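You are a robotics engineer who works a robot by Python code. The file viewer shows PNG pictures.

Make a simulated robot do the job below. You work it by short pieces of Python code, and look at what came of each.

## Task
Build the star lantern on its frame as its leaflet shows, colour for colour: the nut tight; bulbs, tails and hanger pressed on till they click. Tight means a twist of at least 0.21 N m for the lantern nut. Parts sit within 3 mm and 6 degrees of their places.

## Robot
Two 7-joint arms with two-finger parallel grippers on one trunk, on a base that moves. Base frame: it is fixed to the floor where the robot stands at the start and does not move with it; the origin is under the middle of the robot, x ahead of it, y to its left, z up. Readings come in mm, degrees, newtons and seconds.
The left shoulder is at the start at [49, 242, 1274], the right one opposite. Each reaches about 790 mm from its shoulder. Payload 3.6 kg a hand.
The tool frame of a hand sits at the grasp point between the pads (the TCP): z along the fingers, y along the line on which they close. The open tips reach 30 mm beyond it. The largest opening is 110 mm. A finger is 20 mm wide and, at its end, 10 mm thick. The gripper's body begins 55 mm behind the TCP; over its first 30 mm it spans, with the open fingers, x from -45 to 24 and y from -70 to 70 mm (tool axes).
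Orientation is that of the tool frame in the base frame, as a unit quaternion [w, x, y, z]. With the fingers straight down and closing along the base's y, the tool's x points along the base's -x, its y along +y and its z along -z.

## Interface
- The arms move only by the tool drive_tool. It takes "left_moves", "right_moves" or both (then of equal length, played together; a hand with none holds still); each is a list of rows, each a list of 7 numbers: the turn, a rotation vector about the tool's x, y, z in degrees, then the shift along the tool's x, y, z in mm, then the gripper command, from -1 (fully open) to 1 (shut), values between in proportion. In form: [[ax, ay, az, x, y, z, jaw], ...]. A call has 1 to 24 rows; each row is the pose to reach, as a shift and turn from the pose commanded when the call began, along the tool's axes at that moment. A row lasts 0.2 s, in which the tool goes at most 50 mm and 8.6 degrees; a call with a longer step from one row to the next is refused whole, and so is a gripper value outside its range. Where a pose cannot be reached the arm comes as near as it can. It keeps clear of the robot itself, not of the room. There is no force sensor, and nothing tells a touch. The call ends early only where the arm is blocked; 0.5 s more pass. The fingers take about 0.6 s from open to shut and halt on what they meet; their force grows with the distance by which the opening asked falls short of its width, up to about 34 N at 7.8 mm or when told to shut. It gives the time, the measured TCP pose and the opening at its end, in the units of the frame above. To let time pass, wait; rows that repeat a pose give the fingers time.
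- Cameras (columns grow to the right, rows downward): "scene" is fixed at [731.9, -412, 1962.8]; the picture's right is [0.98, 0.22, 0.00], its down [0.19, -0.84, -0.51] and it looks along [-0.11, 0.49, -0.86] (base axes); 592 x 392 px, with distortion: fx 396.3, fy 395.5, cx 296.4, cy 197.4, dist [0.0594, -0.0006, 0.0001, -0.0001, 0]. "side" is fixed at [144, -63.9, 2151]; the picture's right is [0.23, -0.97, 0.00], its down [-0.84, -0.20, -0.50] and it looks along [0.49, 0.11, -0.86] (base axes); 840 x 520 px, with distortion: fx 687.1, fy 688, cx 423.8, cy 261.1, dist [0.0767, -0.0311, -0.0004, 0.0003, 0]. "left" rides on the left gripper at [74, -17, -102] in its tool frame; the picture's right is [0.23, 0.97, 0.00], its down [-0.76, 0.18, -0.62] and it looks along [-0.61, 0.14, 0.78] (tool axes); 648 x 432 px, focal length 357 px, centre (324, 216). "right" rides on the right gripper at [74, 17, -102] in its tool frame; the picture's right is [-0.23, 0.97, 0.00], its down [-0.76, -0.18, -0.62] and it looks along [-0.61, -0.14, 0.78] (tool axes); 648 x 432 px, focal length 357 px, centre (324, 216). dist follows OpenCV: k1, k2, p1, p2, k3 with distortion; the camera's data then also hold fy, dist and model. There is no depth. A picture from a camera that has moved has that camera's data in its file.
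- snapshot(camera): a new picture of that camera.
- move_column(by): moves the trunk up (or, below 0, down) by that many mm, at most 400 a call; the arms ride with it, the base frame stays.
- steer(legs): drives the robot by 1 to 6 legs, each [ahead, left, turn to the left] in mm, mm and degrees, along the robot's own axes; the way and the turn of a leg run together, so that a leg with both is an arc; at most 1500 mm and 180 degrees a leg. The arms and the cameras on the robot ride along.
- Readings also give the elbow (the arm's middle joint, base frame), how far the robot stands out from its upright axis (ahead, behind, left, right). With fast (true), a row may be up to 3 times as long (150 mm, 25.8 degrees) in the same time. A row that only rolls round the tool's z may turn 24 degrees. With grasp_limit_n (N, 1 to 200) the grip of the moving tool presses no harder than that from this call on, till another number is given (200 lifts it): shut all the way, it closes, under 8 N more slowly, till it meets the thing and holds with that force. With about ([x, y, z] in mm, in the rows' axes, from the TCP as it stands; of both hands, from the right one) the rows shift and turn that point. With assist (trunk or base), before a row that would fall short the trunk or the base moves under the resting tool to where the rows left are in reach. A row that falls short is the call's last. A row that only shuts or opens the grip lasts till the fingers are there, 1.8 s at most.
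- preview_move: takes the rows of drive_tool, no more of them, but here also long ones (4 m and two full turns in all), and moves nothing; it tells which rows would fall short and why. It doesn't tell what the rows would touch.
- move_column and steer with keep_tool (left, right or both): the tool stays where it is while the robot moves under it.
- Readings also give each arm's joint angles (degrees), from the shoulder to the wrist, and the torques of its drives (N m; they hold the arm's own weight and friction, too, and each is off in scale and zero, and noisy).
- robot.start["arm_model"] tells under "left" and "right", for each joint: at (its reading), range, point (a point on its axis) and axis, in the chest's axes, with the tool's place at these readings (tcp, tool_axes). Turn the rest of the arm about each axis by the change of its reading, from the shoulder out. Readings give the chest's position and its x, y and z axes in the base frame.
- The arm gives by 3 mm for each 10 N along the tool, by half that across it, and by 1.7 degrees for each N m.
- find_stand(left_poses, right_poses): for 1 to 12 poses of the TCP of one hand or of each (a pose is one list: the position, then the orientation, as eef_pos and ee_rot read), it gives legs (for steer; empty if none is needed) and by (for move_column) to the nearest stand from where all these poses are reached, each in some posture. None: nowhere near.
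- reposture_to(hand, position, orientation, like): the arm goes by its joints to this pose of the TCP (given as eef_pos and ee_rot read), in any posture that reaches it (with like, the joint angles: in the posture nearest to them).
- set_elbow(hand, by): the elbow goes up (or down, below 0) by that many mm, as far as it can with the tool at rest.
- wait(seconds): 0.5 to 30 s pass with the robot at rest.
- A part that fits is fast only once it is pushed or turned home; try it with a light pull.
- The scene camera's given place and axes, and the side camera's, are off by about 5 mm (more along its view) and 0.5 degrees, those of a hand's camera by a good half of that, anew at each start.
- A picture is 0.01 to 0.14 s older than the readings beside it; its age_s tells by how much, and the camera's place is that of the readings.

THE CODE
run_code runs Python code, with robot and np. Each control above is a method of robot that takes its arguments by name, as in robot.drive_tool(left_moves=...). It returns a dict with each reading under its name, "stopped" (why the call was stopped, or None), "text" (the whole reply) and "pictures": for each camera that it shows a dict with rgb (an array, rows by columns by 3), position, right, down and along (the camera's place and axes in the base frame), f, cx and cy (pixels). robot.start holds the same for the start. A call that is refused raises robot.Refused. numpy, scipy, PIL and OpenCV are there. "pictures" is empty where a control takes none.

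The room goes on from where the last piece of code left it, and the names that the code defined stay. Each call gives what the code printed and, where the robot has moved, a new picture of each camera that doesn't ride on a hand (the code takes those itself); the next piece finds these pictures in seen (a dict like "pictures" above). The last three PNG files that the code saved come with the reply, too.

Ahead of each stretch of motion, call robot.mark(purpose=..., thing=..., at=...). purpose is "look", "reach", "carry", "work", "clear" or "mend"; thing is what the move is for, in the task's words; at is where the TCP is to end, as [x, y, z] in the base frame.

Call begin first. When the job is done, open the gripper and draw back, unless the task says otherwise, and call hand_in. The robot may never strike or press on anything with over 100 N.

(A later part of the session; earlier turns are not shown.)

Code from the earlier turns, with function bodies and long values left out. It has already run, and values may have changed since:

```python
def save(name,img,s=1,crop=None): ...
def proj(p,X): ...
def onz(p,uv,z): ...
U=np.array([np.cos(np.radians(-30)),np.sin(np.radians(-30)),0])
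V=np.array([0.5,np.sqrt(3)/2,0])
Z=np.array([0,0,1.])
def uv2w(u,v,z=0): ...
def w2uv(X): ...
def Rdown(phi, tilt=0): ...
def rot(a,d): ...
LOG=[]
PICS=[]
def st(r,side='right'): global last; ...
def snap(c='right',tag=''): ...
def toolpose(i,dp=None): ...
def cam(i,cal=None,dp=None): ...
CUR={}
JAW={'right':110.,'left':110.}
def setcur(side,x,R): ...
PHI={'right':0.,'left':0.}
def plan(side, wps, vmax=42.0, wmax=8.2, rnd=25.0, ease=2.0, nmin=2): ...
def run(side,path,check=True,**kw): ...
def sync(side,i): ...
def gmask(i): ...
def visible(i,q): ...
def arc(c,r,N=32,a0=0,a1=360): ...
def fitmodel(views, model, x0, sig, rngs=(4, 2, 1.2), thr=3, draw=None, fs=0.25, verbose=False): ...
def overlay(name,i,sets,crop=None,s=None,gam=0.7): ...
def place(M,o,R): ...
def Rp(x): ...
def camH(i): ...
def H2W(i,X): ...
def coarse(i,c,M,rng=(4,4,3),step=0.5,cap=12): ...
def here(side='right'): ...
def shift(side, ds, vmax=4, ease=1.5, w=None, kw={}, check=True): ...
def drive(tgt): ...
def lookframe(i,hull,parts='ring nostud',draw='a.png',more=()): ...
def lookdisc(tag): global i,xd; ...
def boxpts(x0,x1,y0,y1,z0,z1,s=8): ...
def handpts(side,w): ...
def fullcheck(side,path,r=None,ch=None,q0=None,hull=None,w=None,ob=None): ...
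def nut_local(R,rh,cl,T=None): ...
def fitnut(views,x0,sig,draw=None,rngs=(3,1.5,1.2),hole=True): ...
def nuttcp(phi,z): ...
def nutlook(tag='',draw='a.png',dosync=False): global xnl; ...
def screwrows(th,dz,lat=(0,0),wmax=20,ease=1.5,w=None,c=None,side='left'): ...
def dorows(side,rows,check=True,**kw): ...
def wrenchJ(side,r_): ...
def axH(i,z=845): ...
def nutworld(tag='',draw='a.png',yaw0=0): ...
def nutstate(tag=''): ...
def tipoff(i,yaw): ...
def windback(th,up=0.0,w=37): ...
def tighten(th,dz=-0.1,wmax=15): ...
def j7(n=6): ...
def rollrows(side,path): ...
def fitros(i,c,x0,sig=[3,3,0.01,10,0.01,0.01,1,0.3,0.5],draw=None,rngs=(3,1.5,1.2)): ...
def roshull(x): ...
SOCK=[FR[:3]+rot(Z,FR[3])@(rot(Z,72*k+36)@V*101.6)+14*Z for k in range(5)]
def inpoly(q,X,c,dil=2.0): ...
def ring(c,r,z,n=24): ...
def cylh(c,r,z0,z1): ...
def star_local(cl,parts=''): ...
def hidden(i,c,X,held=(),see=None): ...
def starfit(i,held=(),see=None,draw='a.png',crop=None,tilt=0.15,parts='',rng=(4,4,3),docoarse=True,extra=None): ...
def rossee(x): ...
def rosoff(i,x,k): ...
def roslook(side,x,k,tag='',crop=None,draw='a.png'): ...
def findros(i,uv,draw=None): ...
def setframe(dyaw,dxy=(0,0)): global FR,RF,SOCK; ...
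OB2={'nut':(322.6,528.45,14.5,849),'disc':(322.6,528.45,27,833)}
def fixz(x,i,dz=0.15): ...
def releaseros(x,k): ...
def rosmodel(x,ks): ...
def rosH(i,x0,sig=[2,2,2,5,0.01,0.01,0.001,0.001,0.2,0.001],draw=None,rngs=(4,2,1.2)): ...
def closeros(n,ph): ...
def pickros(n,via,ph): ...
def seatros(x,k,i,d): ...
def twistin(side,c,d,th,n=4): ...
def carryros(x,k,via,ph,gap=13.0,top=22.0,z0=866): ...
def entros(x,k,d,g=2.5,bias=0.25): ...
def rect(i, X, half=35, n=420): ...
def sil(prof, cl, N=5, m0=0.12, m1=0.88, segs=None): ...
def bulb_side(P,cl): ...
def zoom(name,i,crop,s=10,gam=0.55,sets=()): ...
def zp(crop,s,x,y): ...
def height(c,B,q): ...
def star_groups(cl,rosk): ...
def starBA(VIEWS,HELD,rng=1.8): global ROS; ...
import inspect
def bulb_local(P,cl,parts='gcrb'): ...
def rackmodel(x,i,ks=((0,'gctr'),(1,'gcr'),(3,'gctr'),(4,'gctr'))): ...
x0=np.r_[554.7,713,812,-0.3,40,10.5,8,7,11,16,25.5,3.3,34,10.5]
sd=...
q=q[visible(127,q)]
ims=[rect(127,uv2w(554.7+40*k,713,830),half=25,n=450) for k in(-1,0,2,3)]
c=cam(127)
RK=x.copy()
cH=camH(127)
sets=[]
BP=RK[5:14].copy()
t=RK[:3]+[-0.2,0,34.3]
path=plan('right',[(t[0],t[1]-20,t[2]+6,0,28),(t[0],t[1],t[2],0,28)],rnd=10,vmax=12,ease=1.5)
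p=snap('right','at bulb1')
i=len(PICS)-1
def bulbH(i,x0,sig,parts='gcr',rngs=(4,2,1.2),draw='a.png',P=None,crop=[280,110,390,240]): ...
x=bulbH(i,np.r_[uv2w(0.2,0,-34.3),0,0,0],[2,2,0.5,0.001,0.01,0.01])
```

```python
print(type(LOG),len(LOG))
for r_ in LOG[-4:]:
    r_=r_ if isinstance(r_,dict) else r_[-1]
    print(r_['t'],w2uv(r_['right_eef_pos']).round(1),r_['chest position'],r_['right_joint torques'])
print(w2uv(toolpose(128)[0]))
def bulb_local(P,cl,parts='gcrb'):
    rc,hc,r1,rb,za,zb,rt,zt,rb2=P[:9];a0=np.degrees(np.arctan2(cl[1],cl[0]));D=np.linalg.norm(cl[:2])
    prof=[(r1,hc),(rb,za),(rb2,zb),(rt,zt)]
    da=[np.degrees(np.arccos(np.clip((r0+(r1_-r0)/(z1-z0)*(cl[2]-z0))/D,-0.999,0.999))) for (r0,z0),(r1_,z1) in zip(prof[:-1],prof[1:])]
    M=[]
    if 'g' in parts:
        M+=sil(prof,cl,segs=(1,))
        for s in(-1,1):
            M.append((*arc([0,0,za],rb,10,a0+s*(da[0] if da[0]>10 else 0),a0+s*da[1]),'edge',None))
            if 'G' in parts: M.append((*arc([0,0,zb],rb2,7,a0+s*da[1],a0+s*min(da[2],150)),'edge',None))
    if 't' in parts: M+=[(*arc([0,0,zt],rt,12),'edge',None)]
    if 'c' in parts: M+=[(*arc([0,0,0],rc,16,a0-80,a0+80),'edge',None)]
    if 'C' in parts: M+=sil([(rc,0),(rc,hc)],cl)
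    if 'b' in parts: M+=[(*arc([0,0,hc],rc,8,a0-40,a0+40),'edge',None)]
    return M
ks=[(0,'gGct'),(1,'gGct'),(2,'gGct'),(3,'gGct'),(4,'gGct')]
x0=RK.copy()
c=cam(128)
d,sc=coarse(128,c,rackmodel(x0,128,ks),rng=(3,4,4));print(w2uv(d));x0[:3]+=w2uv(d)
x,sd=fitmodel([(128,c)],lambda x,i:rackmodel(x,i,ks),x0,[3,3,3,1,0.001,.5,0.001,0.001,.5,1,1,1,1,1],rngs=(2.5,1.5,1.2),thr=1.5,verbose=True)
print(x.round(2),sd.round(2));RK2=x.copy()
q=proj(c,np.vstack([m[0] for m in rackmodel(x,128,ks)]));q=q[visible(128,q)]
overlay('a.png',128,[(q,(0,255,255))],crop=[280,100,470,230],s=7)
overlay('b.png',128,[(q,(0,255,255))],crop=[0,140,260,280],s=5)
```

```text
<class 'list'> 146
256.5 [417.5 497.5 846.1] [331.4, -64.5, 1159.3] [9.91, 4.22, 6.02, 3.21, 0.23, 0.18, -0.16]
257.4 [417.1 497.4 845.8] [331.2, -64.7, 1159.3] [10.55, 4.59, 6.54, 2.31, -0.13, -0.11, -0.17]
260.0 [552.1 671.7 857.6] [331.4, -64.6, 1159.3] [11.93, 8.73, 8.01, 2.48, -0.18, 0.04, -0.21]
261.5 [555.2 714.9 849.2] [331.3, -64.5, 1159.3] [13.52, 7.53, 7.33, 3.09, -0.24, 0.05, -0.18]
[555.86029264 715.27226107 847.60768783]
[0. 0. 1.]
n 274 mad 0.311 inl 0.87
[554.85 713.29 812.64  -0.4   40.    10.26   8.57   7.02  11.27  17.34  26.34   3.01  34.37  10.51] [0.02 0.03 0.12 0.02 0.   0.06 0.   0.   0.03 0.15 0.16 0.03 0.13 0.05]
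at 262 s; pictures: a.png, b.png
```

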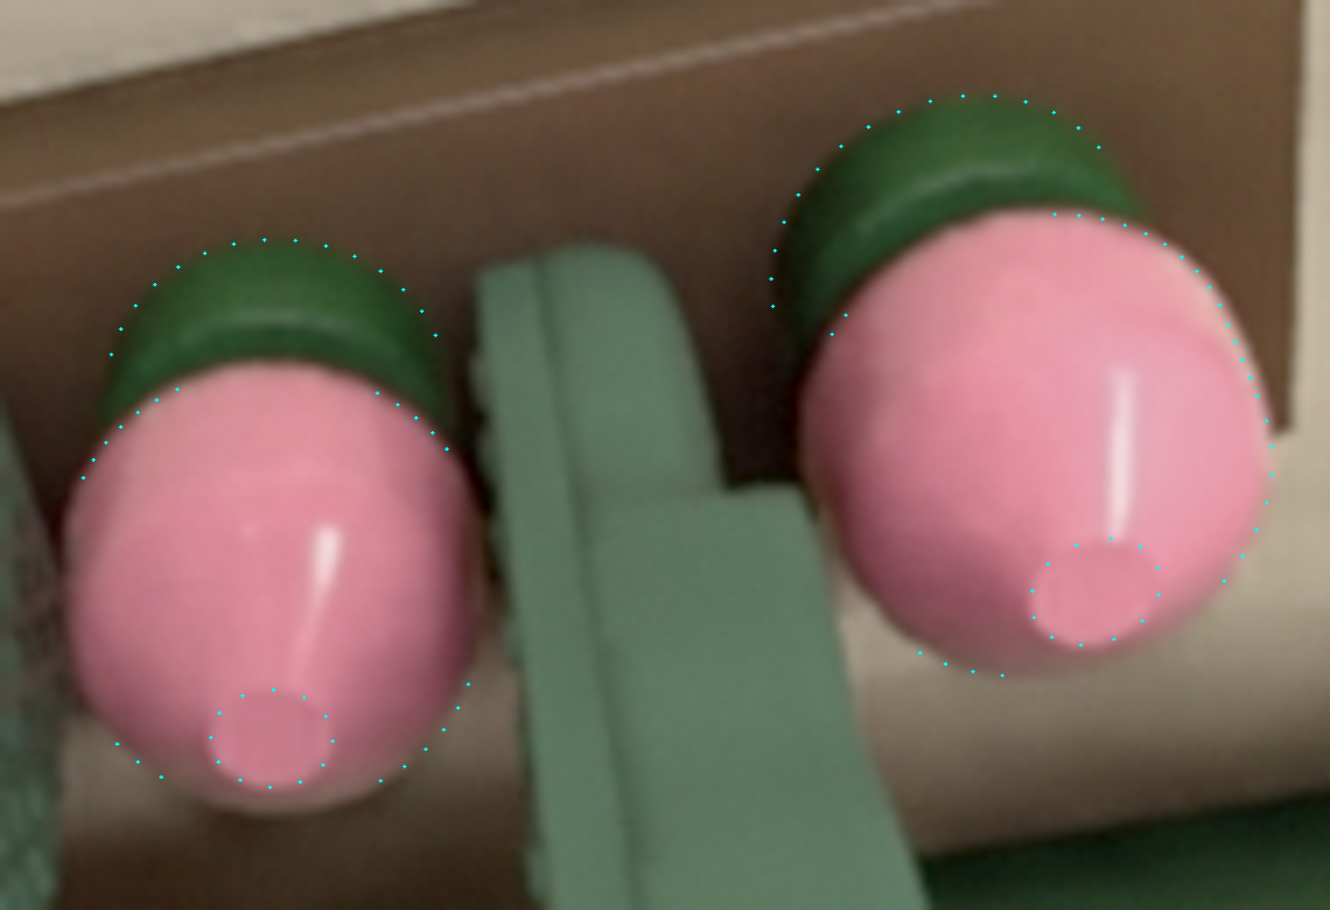

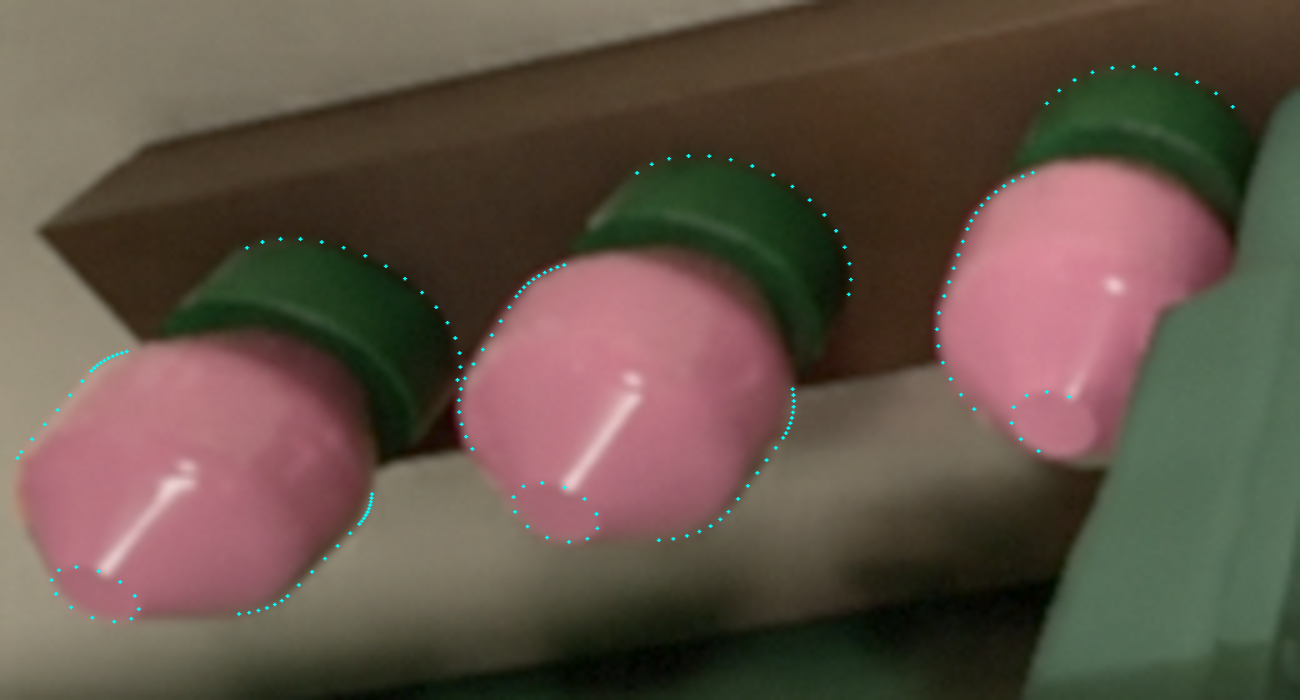

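```python
BP=RK2[5:14].copy()
R0=CUR['right'][1];d=R0.T@uv2w(-1.1,-1.8,-0.4)
robot.mark(purpose='reach',thing='bulb',at=uv2w(554.8,713.3,847).tolist())
r=dorows('right',[[0,0,0,*d,1-28/55],[0,0,0,*d,1.0],[0,0,0,*d,1.0]],grasp_limit_n=25)
p=snap('right','grip bulb1');i=len(PICS)-1
def rackfit(i,ks,x0=None):
    c=cam(i);x0=(RK2 if x0 is None else x0).copy();kk=[(k,'gGct') for k in ks]
    d,sc=coarse(i,c,rackmodel(x0,i,kk),rng=(4,4,3));x0[:3]+=w2uv(d)
    x,sd=fitmodel([(i,c)],lambda x,i:rackmodel(x,i,kk),x0,[3,3,3,0.5]+[0.001]*10,rngs=(2.5,1.5,1.2),thr=1.5,verbose=True)
    print('rack',x[:4].round(2),sd[:4].round(2),'hand',w2uv(toolpose(i)[0]).round(2));return x
xr=rackfit(i,(0,2,3,4))
def W2H(i,X):
    x,Rt=toolpose(i);return ((np.atleast_2d(X)-x)@Rt)@Rdown(0).T
h=W2H(i,uv2w(*xr[:3]))[0];print('expected in hand',w2uv(h).round(2))
x=bulbH(i,np.r_[h,0,0,0],[2,2,0.001,0.001,2,2],parts='gGct',rngs=(3,2,1.2))
x_=bulbH(i,x,[2,2,2,0.001,2,2],parts='gGct',rngs=(2,1.2),draw=None)
```

```text
right t 262.8 stop None tcp [554.1 712.3 848.8] phi 0.0 zax [-0.04  0.16] w 20.9 q [52.7, 50.3, -33.8, 76.7, 100.0, -120.7, 73.4] elb [ 688.  459. 1015.]
pic 129 right grip bulb1
n 248 mad 0.298 inl 0.88
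rack [554.39 712.08 813.11  -0.44] [0.02 0.03 0.04 0.01] hand [554.44 712.17 848.71]
expected in hand [ -0.05  -0.19 -35.6 ]
n 31 mad 0.155 inl 1.0
bulb in hand [  0.4   -0.61 -35.6 ] [ 0.   -0.15  0.03] sd [0.04 0.03 0.   0.   0.08 0.1 ]
n 32 mad 0.156 inl 1.0
bulb in hand [  0.35  -0.82 -35.08] [ 0.    0.15 -0.03] sd [0.08 0.07 0.22 0.   0.14 0.09]
at 263 s; pictures: scene, side, a.png
```

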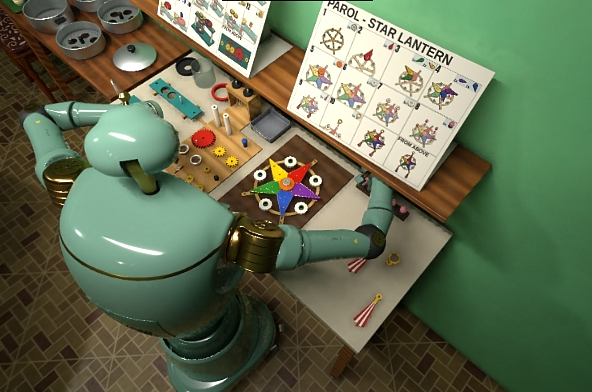

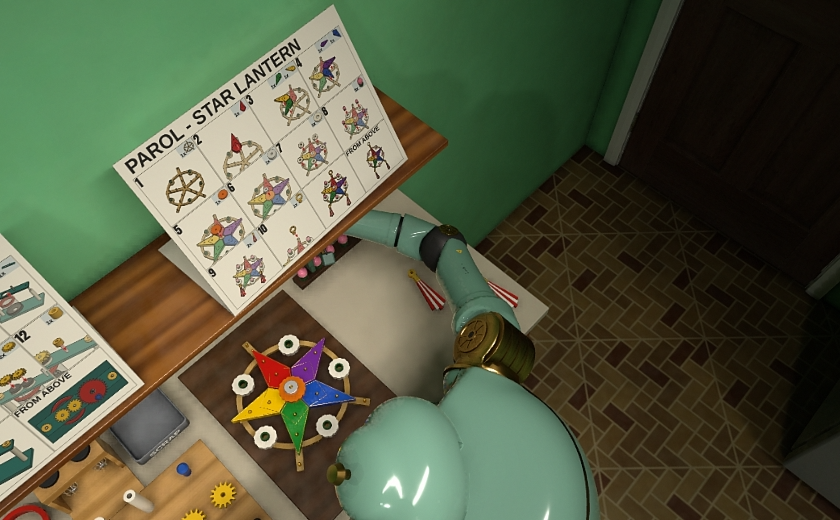

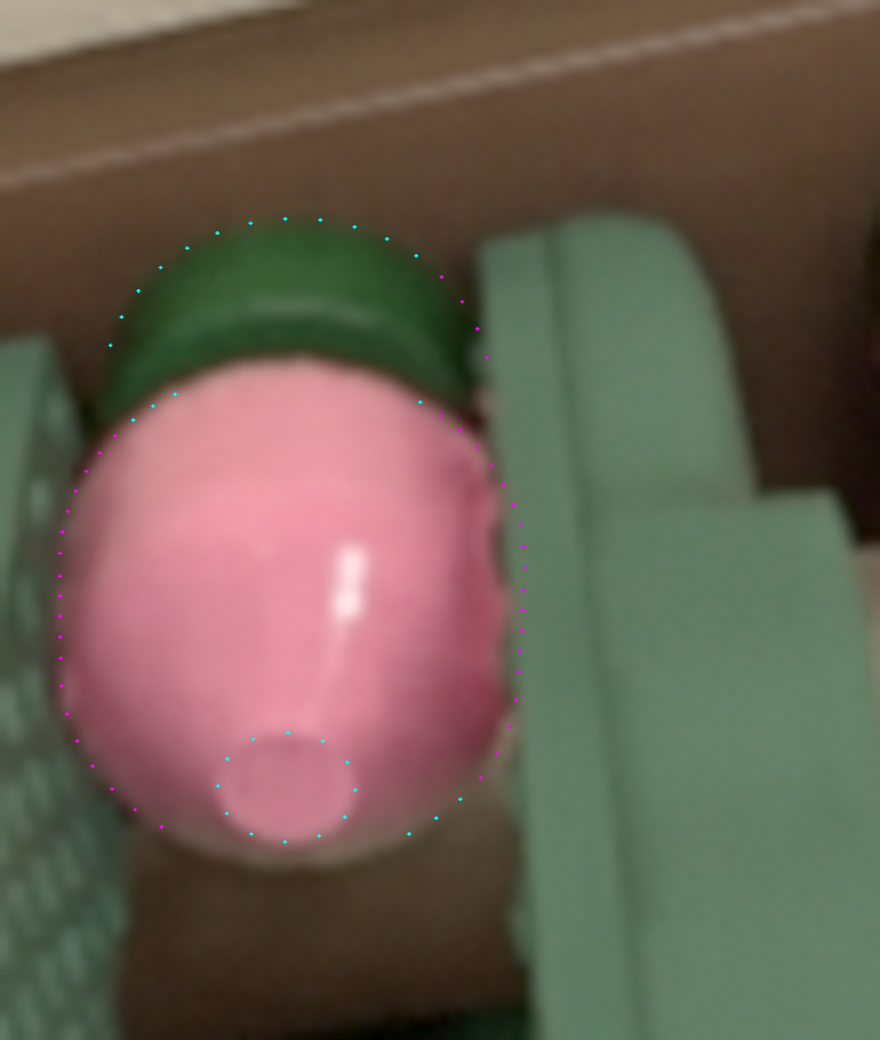

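```python
XB=x.copy();STEM=12.0
def bulbhull(x):
    R=Rp(x);return np.vstack([x[:3]+ring([0,0],r_,z,16)@R.T for r_,z in((5,-STEM),(10.3,0),(11.3,17.3),(10.5,26.3),(3,34.4))])
def bulbtip(x): return x[:3]-STEM*Rp(x)[:,2]
def bulboff(i,x,k): return w2uv(H2W(i,bulbtip(x))[0]-SOCK[k])
def bulbpath(x,k,via,ph,gap=8.0,top=10.0,z0=871):
    c=here('right');t=w2uv(SOCK[k]-rot(Z,ph)@bulbtip(x));t[2]+=gap;JAW['right']=0
    return plan('right',[(c[0],c[1],z0,PHI['right'],0)]+[(*v,0) for v in via]+([(t[0],t[1],t[2]+top,ph,0)] if top else [])+[(*t,ph,0)],rnd=12,vmax=40,ease=2.5),t
del OB2['bulb1']
print(w2uv(CUR['right'][0]),w2uv(toolpose(129)[0]))
for ph in(10,20,30,40):
    path,t=bulbpath(XB,1,[(520,565,874,3),(455,492,889,10),(330,472,892,ph*0.7)],ph)
    o,cl,mg=fullcheck('right',path,hull=bulbhull(XB),w=21,ob=OB2)
for a in path: print(w2uv(a[0]).round(1),round(a[3],1))
```

```text
[553.48784526 711.47550151 846.06989168] [554.44413957 712.16686585 848.70900303]
shelf clearance wrist/forearm/elbow [12. 28. 77.] joint margins [102.  42.  82.  12.  45.  25.  29.] elbow z min 1001 end [  67.   19.  -64.  101.  113. -138.  136.] [ 504.  490. 1001.]
rows 16 [('bulb0', 1.2, 'hand', 1), ('bulb2', 1.8, 'hand', 0), ('sock1', 8.0, 'hand', 15), ('sock3', 15.1, 'hand', 8), ('pin2_49', 17.6, 'hand', 12), ('pin3_49', 17.7, 'hand', 10)]
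shelf clearance wrist/forearm/elbow [12. 28. 80.] joint margins [103.  41.  83.  12.  45.  24.  36.] elbow z min 996 end [  66.   18.  -63.  101.  114. -140.  127.] [503. 488. 996.]
rows 16 [('bulb0', 1.2, 'hand', 1), ('bulb2', 1.8, 'hand', 0), ('sock1', 8.0, 'hand', 15), ('sock3', 15.1, 'hand', 8), ('pin2_49', 17.6, 'hand', 12), ('pin3_49', 17.7, 'hand', 10)]
shelf clearance wrist/forearm/elbow [12. 28. 84.] joint margins [104.  41.  84.  12.  44.  22.  43.] elbow z min 992 end [  65.   18.  -61.  101.  114. -142.  118.] [501. 485. 992.]
rows 16 [('bulb0', 1.2, 'hand', 1), ('bulb2', 1.8, 'hand', 0), ('sock1', 8.0, 'hand', 15), ('sock3', 15.1, 'hand', 8), ('pin2_49', 17.6, 'hand', 12), ('pin3_49', 17.7, 'hand', 10)]
shelf clearance wrist/forearm/elbow [12. 28. 87.] joint margins [105.  40.  85.  12.  44.  19.  48.] elbow z min 988 end [  64.   17.  -60.  101.  115. -144.  109.] [500. 482. 988.]
rows 16 [('bulb0', 1.2, 'hand', 1), ('bulb2', 1.8, 'hand', 0), ('sock1', 8.0, 'hand', 15), ('sock3', 15.1, 'hand', 8), ('pin2_49', 17.6, 'hand', 12), ('pin3_49', 17.6, 'hand', 10)]
[553.5 711.5 853.6] 0.0
[551.3 702.  871.1] 0.2
[543.3 667.  871.9] 0.9
[534.9 630.2 872.7] 1.7
[526.5 593.4 873.4] 2.4
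[513.9 558.2 875.4] 3.7
[489.1 530.3 881.1] 6.3
[464.3 502.4 886.9] 9.0
[430.7 488.1 889.6] 13.5
[393.4 482.1 890.5] 18.9
[356.1 476.2 891.4] 24.2
[318.7 474.9 892.1] 29.3
[282.  484.1 892.3] 33.5
[247.2 492.8 892.5] 37.5
[225.8 498.2 889.9] 39.9
[224.9 498.4 882.6] 40.0
at 263 s; pictures: none, as the robot has not moved
```

```python
def bulbpath(x,k,via,ph,gap=8.0,top=8.0,lift=(5,15,22)):
    x0,R0=CUR['right'];t=w2uv(SOCK[k]-rot(Z,ph)@bulbtip(x));t[2]+=gap;JAW['right']=0
    pre=[(x0+h*Z,R0,0,PHI['right']) for h in lift];CUR['right']=(pre[-1][0],R0)
    try: path=plan('right',[(*v,0) for v in via]+([(t[0],t[1],t[2]+top,ph,0)] if top else [])+[(*t,ph,0)],rnd=14,vmax=40,ease=2.5)
    finally: CUR['right']=(x0,R0)
    return pre+path,t
def bulblook(x,k,tag='',draw='a.png',refit=True,zsig=0.001):
    p=snap('right',tag);i=len(PICS)-1
    starfit(i,[bulbhull(x)],None,crop=[250,70,410,230],draw=draw)
    if refit: x=bulbH(i,x,[2,2,zsig,0.001,2,2],parts='gGct',rngs=(2,1.2),draw='b.png',crop=[270,80,390,230])
    d=bulboff(i,x,k);xx,R=toolpose(i);print('offset',d.round(2),'actual-cmd',w2uv(xx-CUR['right'][0]).round(2),last['right_joint torques']);return i,x,d
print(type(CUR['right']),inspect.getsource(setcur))
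sync('right',129)
path,t=bulbpath(XB,1,[(522,570,873,3),(455,492,889,10),(330,472,892,16)],22)
o,cl,mg=fullcheck('right',path,hull=bulbhull(XB),w=21,ob=OB2);assert mg>5 and cl>0
robot.mark(purpose='carry',thing='bulb',at=uv2w(t[0],t[1],862.6).tolist())
r=run('right',path)
i,XB,d=bulblook(XB,1,'bulb hover')
```

```text
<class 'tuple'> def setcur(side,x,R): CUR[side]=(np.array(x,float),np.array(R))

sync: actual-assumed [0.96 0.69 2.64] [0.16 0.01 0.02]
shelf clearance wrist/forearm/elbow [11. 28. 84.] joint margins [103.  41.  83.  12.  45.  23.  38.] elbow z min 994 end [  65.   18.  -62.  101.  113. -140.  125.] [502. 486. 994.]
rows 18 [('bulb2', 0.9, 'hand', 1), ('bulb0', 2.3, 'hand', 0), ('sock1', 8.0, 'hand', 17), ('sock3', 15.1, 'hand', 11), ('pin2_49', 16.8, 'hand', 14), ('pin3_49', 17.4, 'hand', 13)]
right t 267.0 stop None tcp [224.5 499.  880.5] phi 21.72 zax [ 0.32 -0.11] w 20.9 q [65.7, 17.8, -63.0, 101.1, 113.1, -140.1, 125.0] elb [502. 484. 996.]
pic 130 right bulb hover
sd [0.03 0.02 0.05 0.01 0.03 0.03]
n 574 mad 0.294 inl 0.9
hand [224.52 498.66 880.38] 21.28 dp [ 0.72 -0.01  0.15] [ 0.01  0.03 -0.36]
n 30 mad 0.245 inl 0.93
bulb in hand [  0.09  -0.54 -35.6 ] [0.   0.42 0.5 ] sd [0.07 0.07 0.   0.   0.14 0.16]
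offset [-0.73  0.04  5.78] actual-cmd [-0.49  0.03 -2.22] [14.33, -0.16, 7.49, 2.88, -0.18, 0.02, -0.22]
at 267 s; pictures: scene, side, a.png, b.png
```

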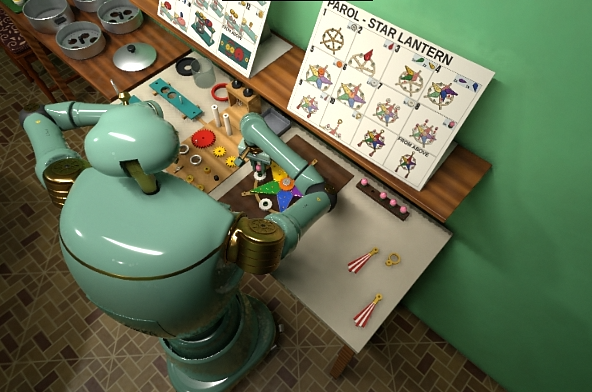

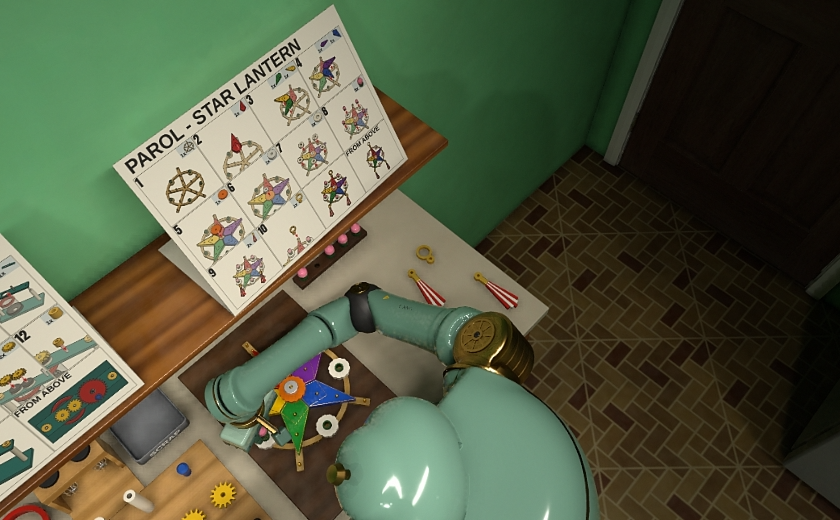

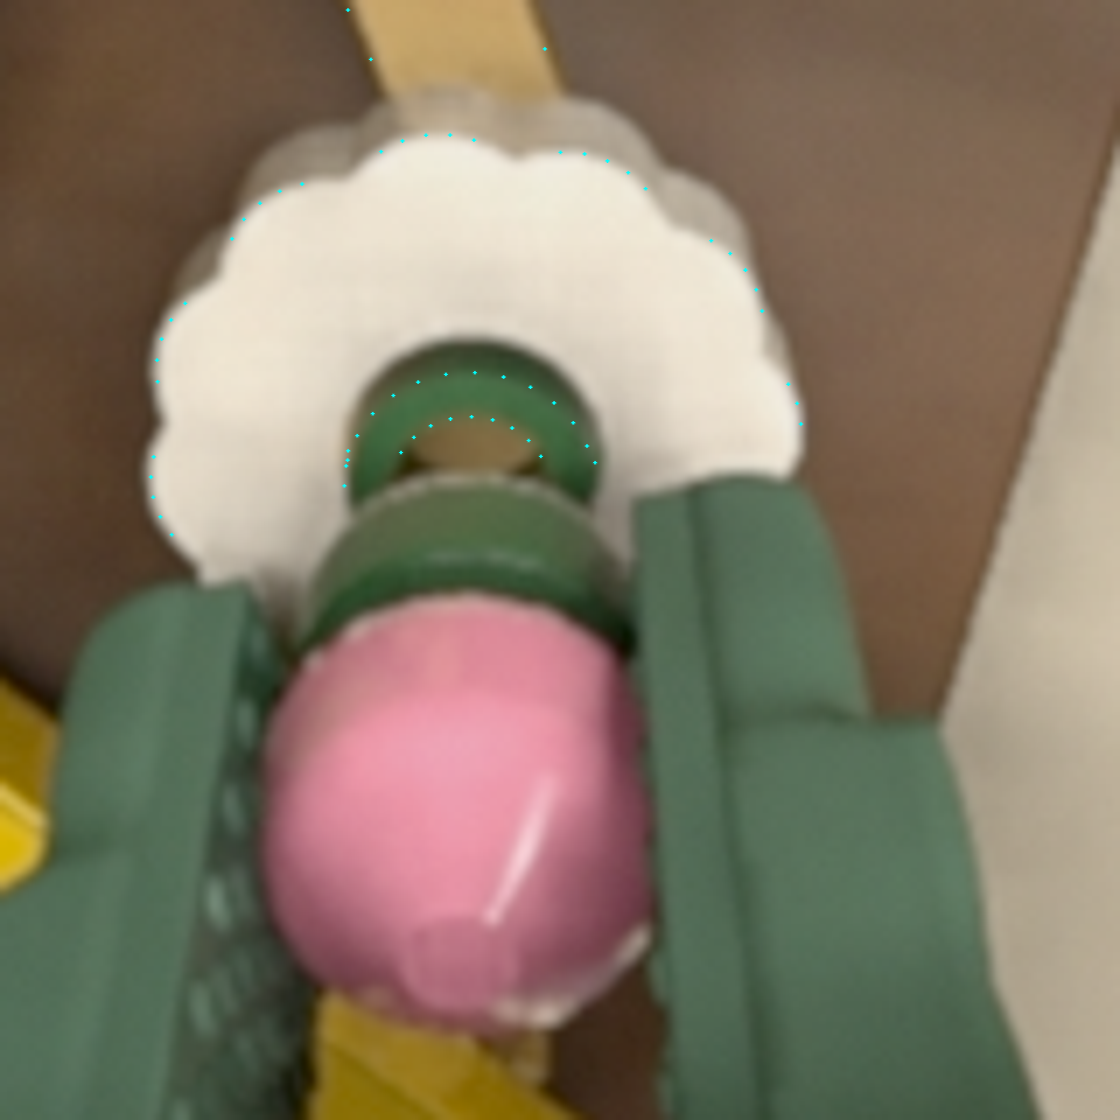

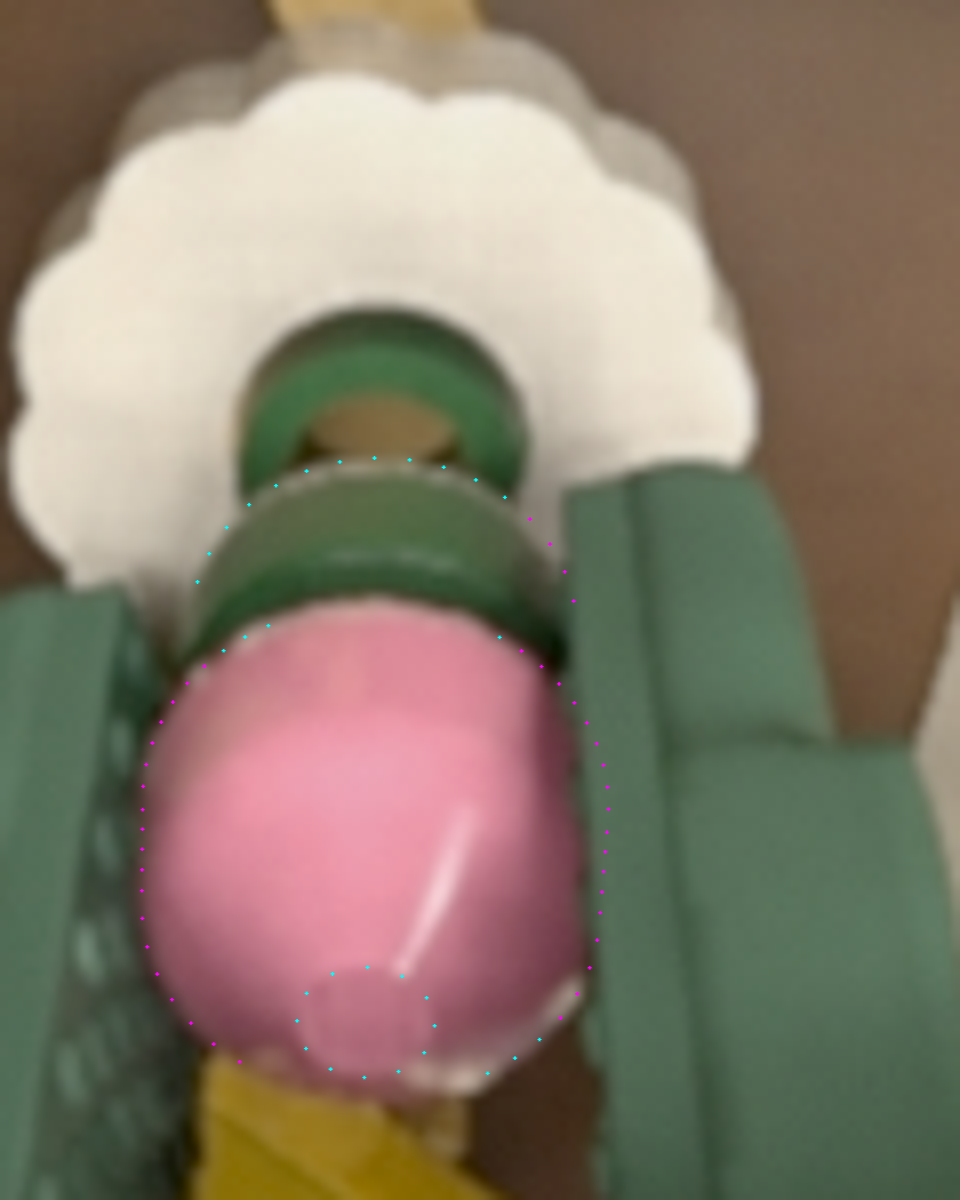

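```python
sync('right',i)
robot.mark(purpose='carry',thing='bulb',at=uv2w(*(here()-d+[0,0,-12])).tolist())
r=shift('right',[[-d[0],-d[1],-d[2]+2.2]],vmax=3.5)
i,XB,d=bulblook(XB,1,'bulb near')
```

```text
sync: actual-assumed [-0.49  0.03 -2.22] [-0.01 -0.27 -0.72]
right t 267.7 stop None tcp [224.4 498.7 877.8] phi 21.72 zax [ 0.32 -0.11] w 20.9 q [65.2, 17.8, -62.9, 101.0, 112.5, -139.8, 124.6] elb [501. 484. 992.]
pic 131 right bulb near
sd [0.03 0.02 0.05 0.01 0.03 0.03]
n 561 mad 0.29 inl 0.9
hand [225.19 498.67 877.65] 21.25 dp [ 0.17  0.16 -0.66] [-0.04  0.01 -0.38]
n 30 mad 0.237 inl 0.87
bulb in hand [ -0.09  -0.49 -35.6 ] [-0.    0.47  0.86] sd [0.07 0.06 0.   0.   0.14 0.14]
offset [-0.3  -0.03  3.05] actual-cmd [-0.05  0.05  0.85] [14.41, -1.06, 7.41, 2.57, -0.25, 0.03, -0.21]
at 268 s; pictures: scene, side, a.png, b.png
```

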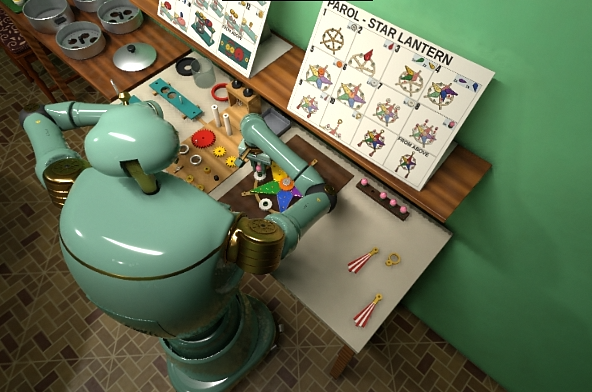

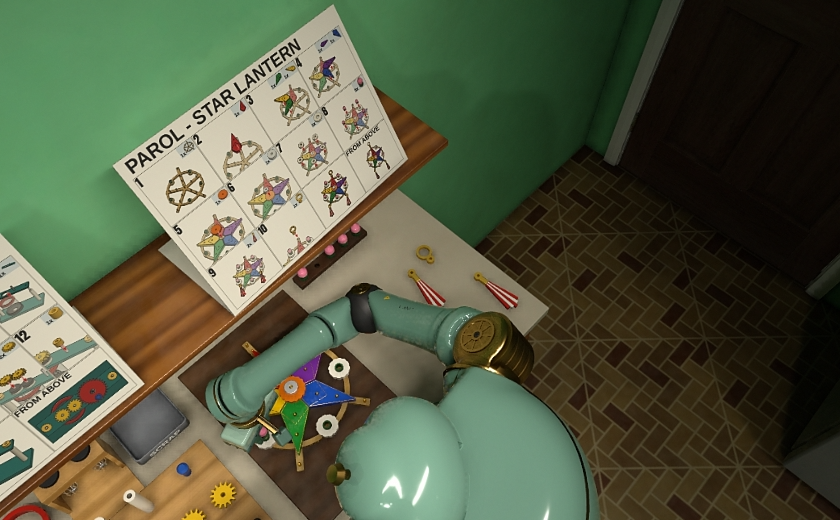

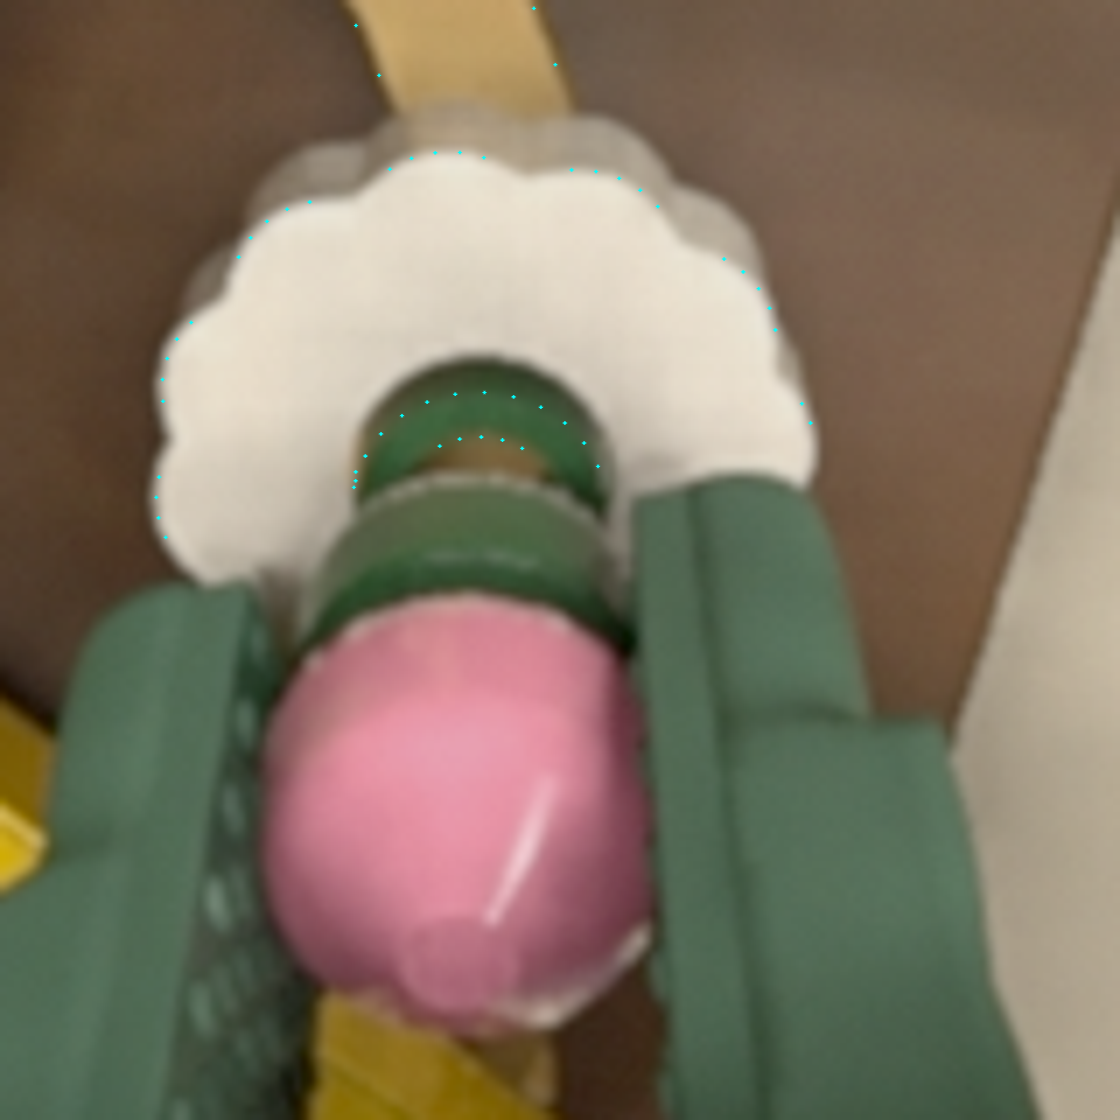

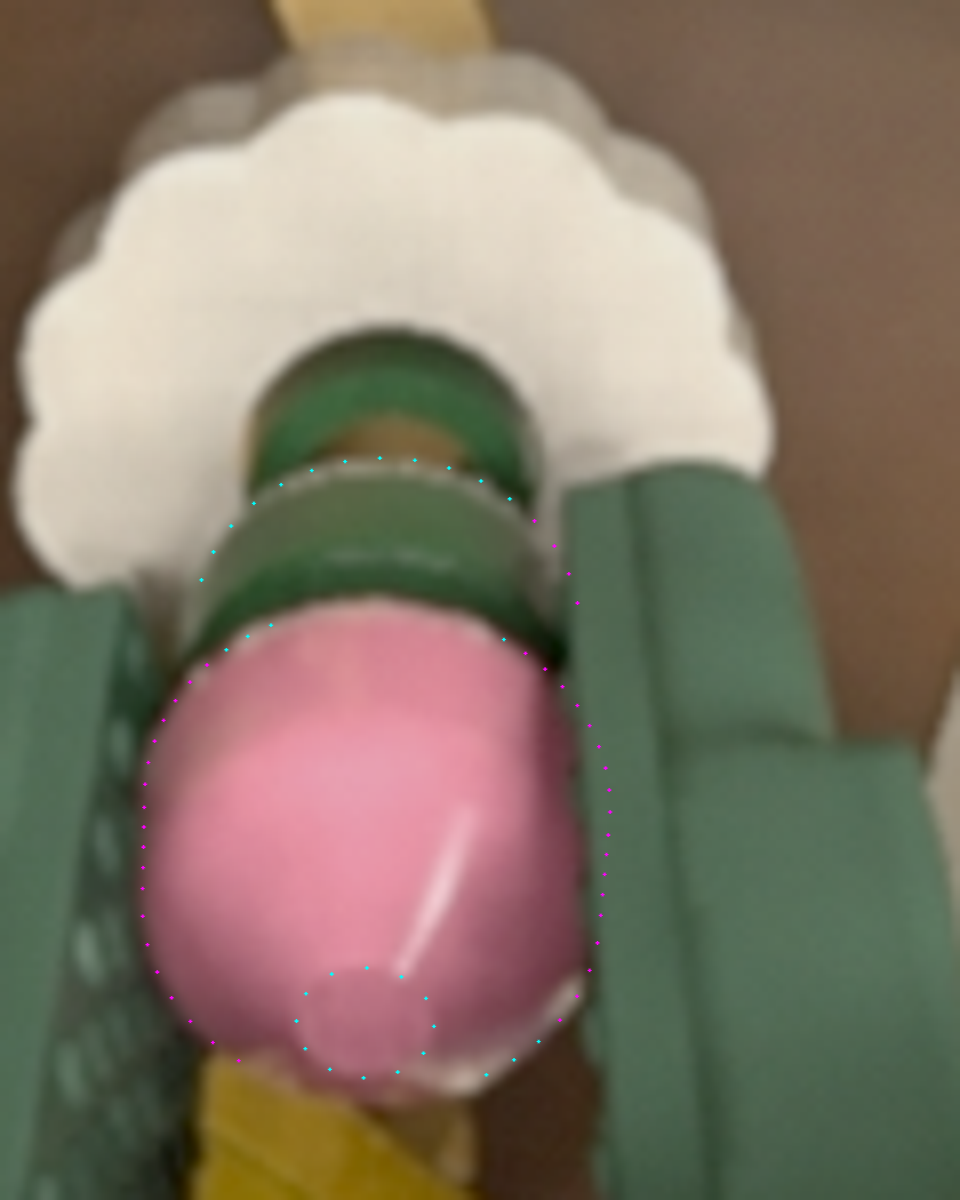

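```python
XB=x.copy();print(w2uv(XB[:3]),XB[3:],bulboff(i,XB,1))
r=shift('right',[[-0.1,0,-6.0]],vmax=2.5)
i,_,d=bulblook(XB,1,'bulb in',refit=False)
```

```text
[  0.40057106  -0.60675528 -35.60169962] [ 0.         -0.14503363  0.03087969] [ 0.40598626 -0.01984018  3.05658197]
right t 269.1 stop None tcp [223.7 498.7 872.5] phi 21.72 zax [ 0.36 -0.  ] w 20.9 q [63.3, 17.2, -61.4, 100.6, 111.3, -141.1, 124.2] elb [502. 478. 985.]
pic 132 right bulb in
sd [0.03 0.02 0.05 0.01 0.03 0.03]
n 504 mad 0.292 inl 0.89
hand [225.01 499.11 871.68] 21.27 dp [ 0.96 -0.08 -0.73] [-0.1  -0.02 -0.39]
offset [ 0.24  0.43 -2.92] actual-cmd [-0.13  0.49  0.88] [14.09, -0.29, 6.71, 3.1, -0.24, 0.05, -0.18]
at 269 s; pictures: scene, side, a.png
```

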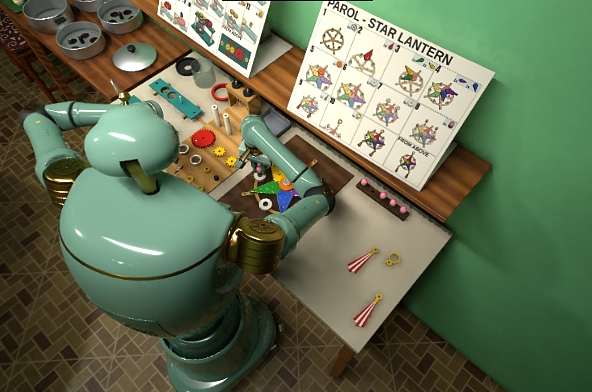

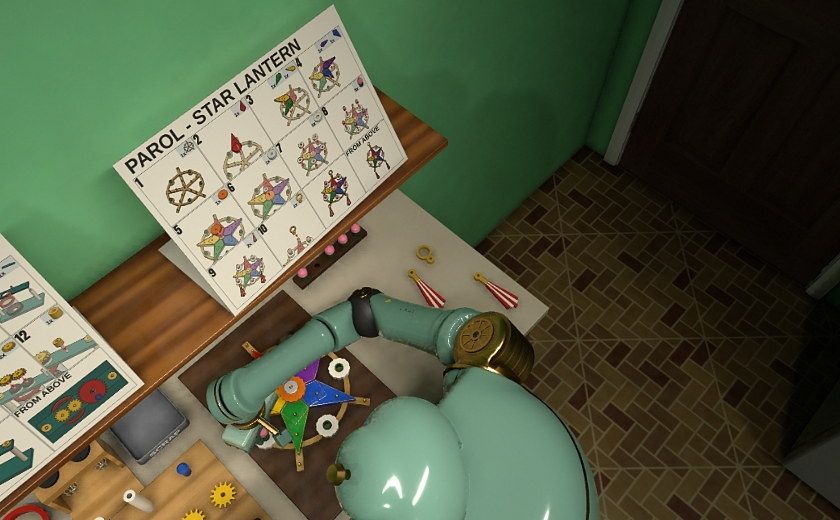

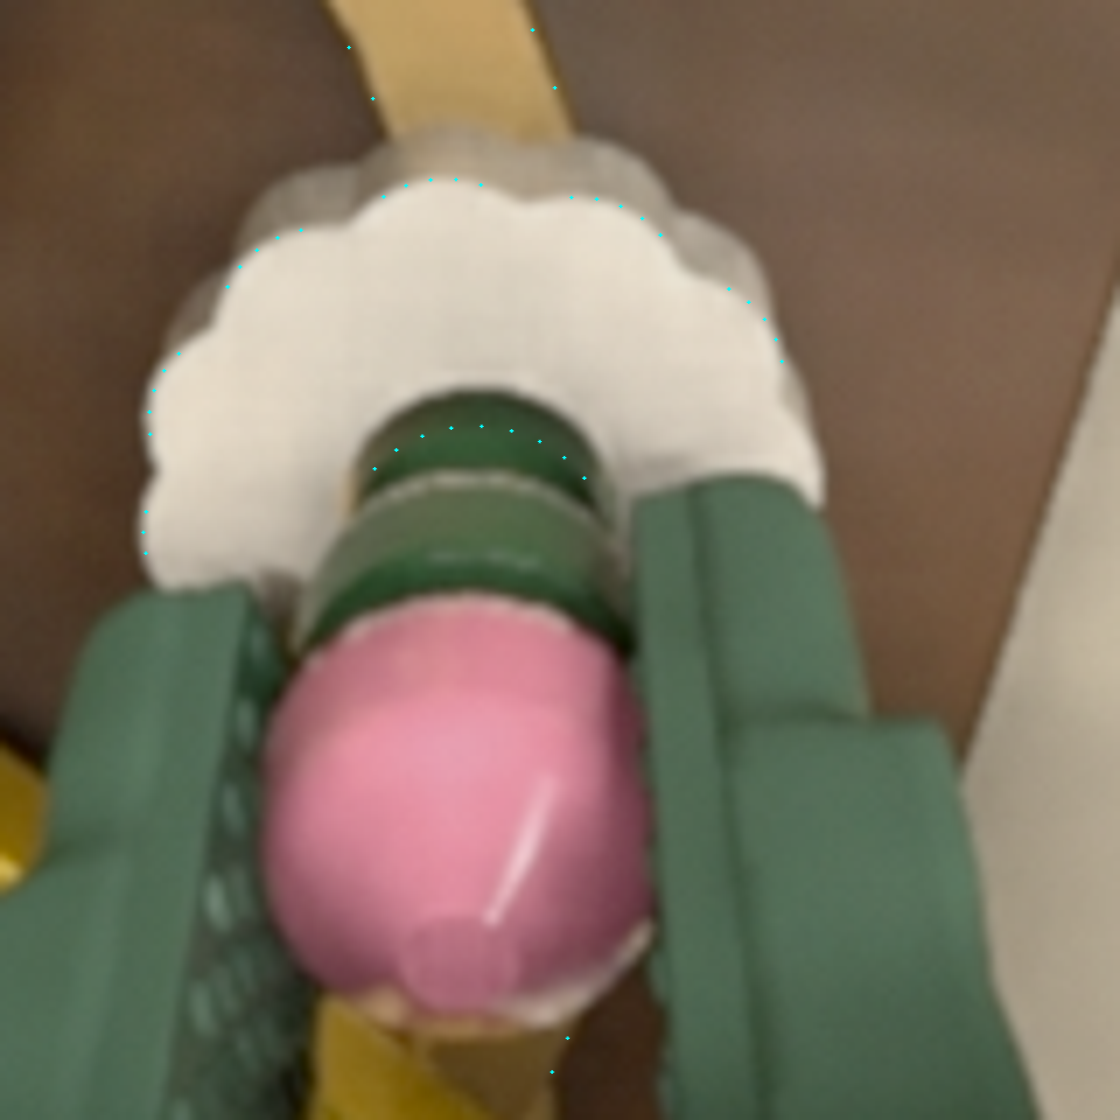

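```python
robot.mark(purpose='work',thing='bulb',at=uv2w(*(here()+[0,0,-9])).tolist())
r=shift('right',[[-0.1,-0.2,-8.0]],vmax=2.5)
i,x2,d=bulblook(XB,1,'bulb down',refit=True,zsig=2);print('collar gap',bulboff(i,XB,1)[2]+STEM)
```

```text
right t 270.4 stop None tcp [224.9 497.9 863.8] phi 21.72 zax [ 0.29 -0.22] w 20.9 q [61.8, 17.0, -61.0, 100.2, 109.2, -140.4, 122.8] elb [502. 471. 977.]
pic 133 right bulb down
sd [0.03 0.02 0.05 0.01 0.03 0.04]
n 439 mad 0.293 inl 0.89
hand [225.4  498.73 863.04] 21.25 dp [ 1.13  0.   -0.57] [-0.05 -0.09 -0.42]
n 32 mad 0.283 inl 0.88
bulb in hand [  0.02  -0.83 -34.6 ] [0.   1.16 0.36] sd [0.17 0.17 0.47 0.   0.29 0.2 ]
offset [  0.21  -0.11 -10.56] actual-cmd [0.35 0.31 0.24] [13.85, -0.18, 6.74, 2.97, -0.15, 0.06, -0.22]
collar gap 0.4392783093694561
at 270 s; pictures: scene, side, a.png, b.png
```

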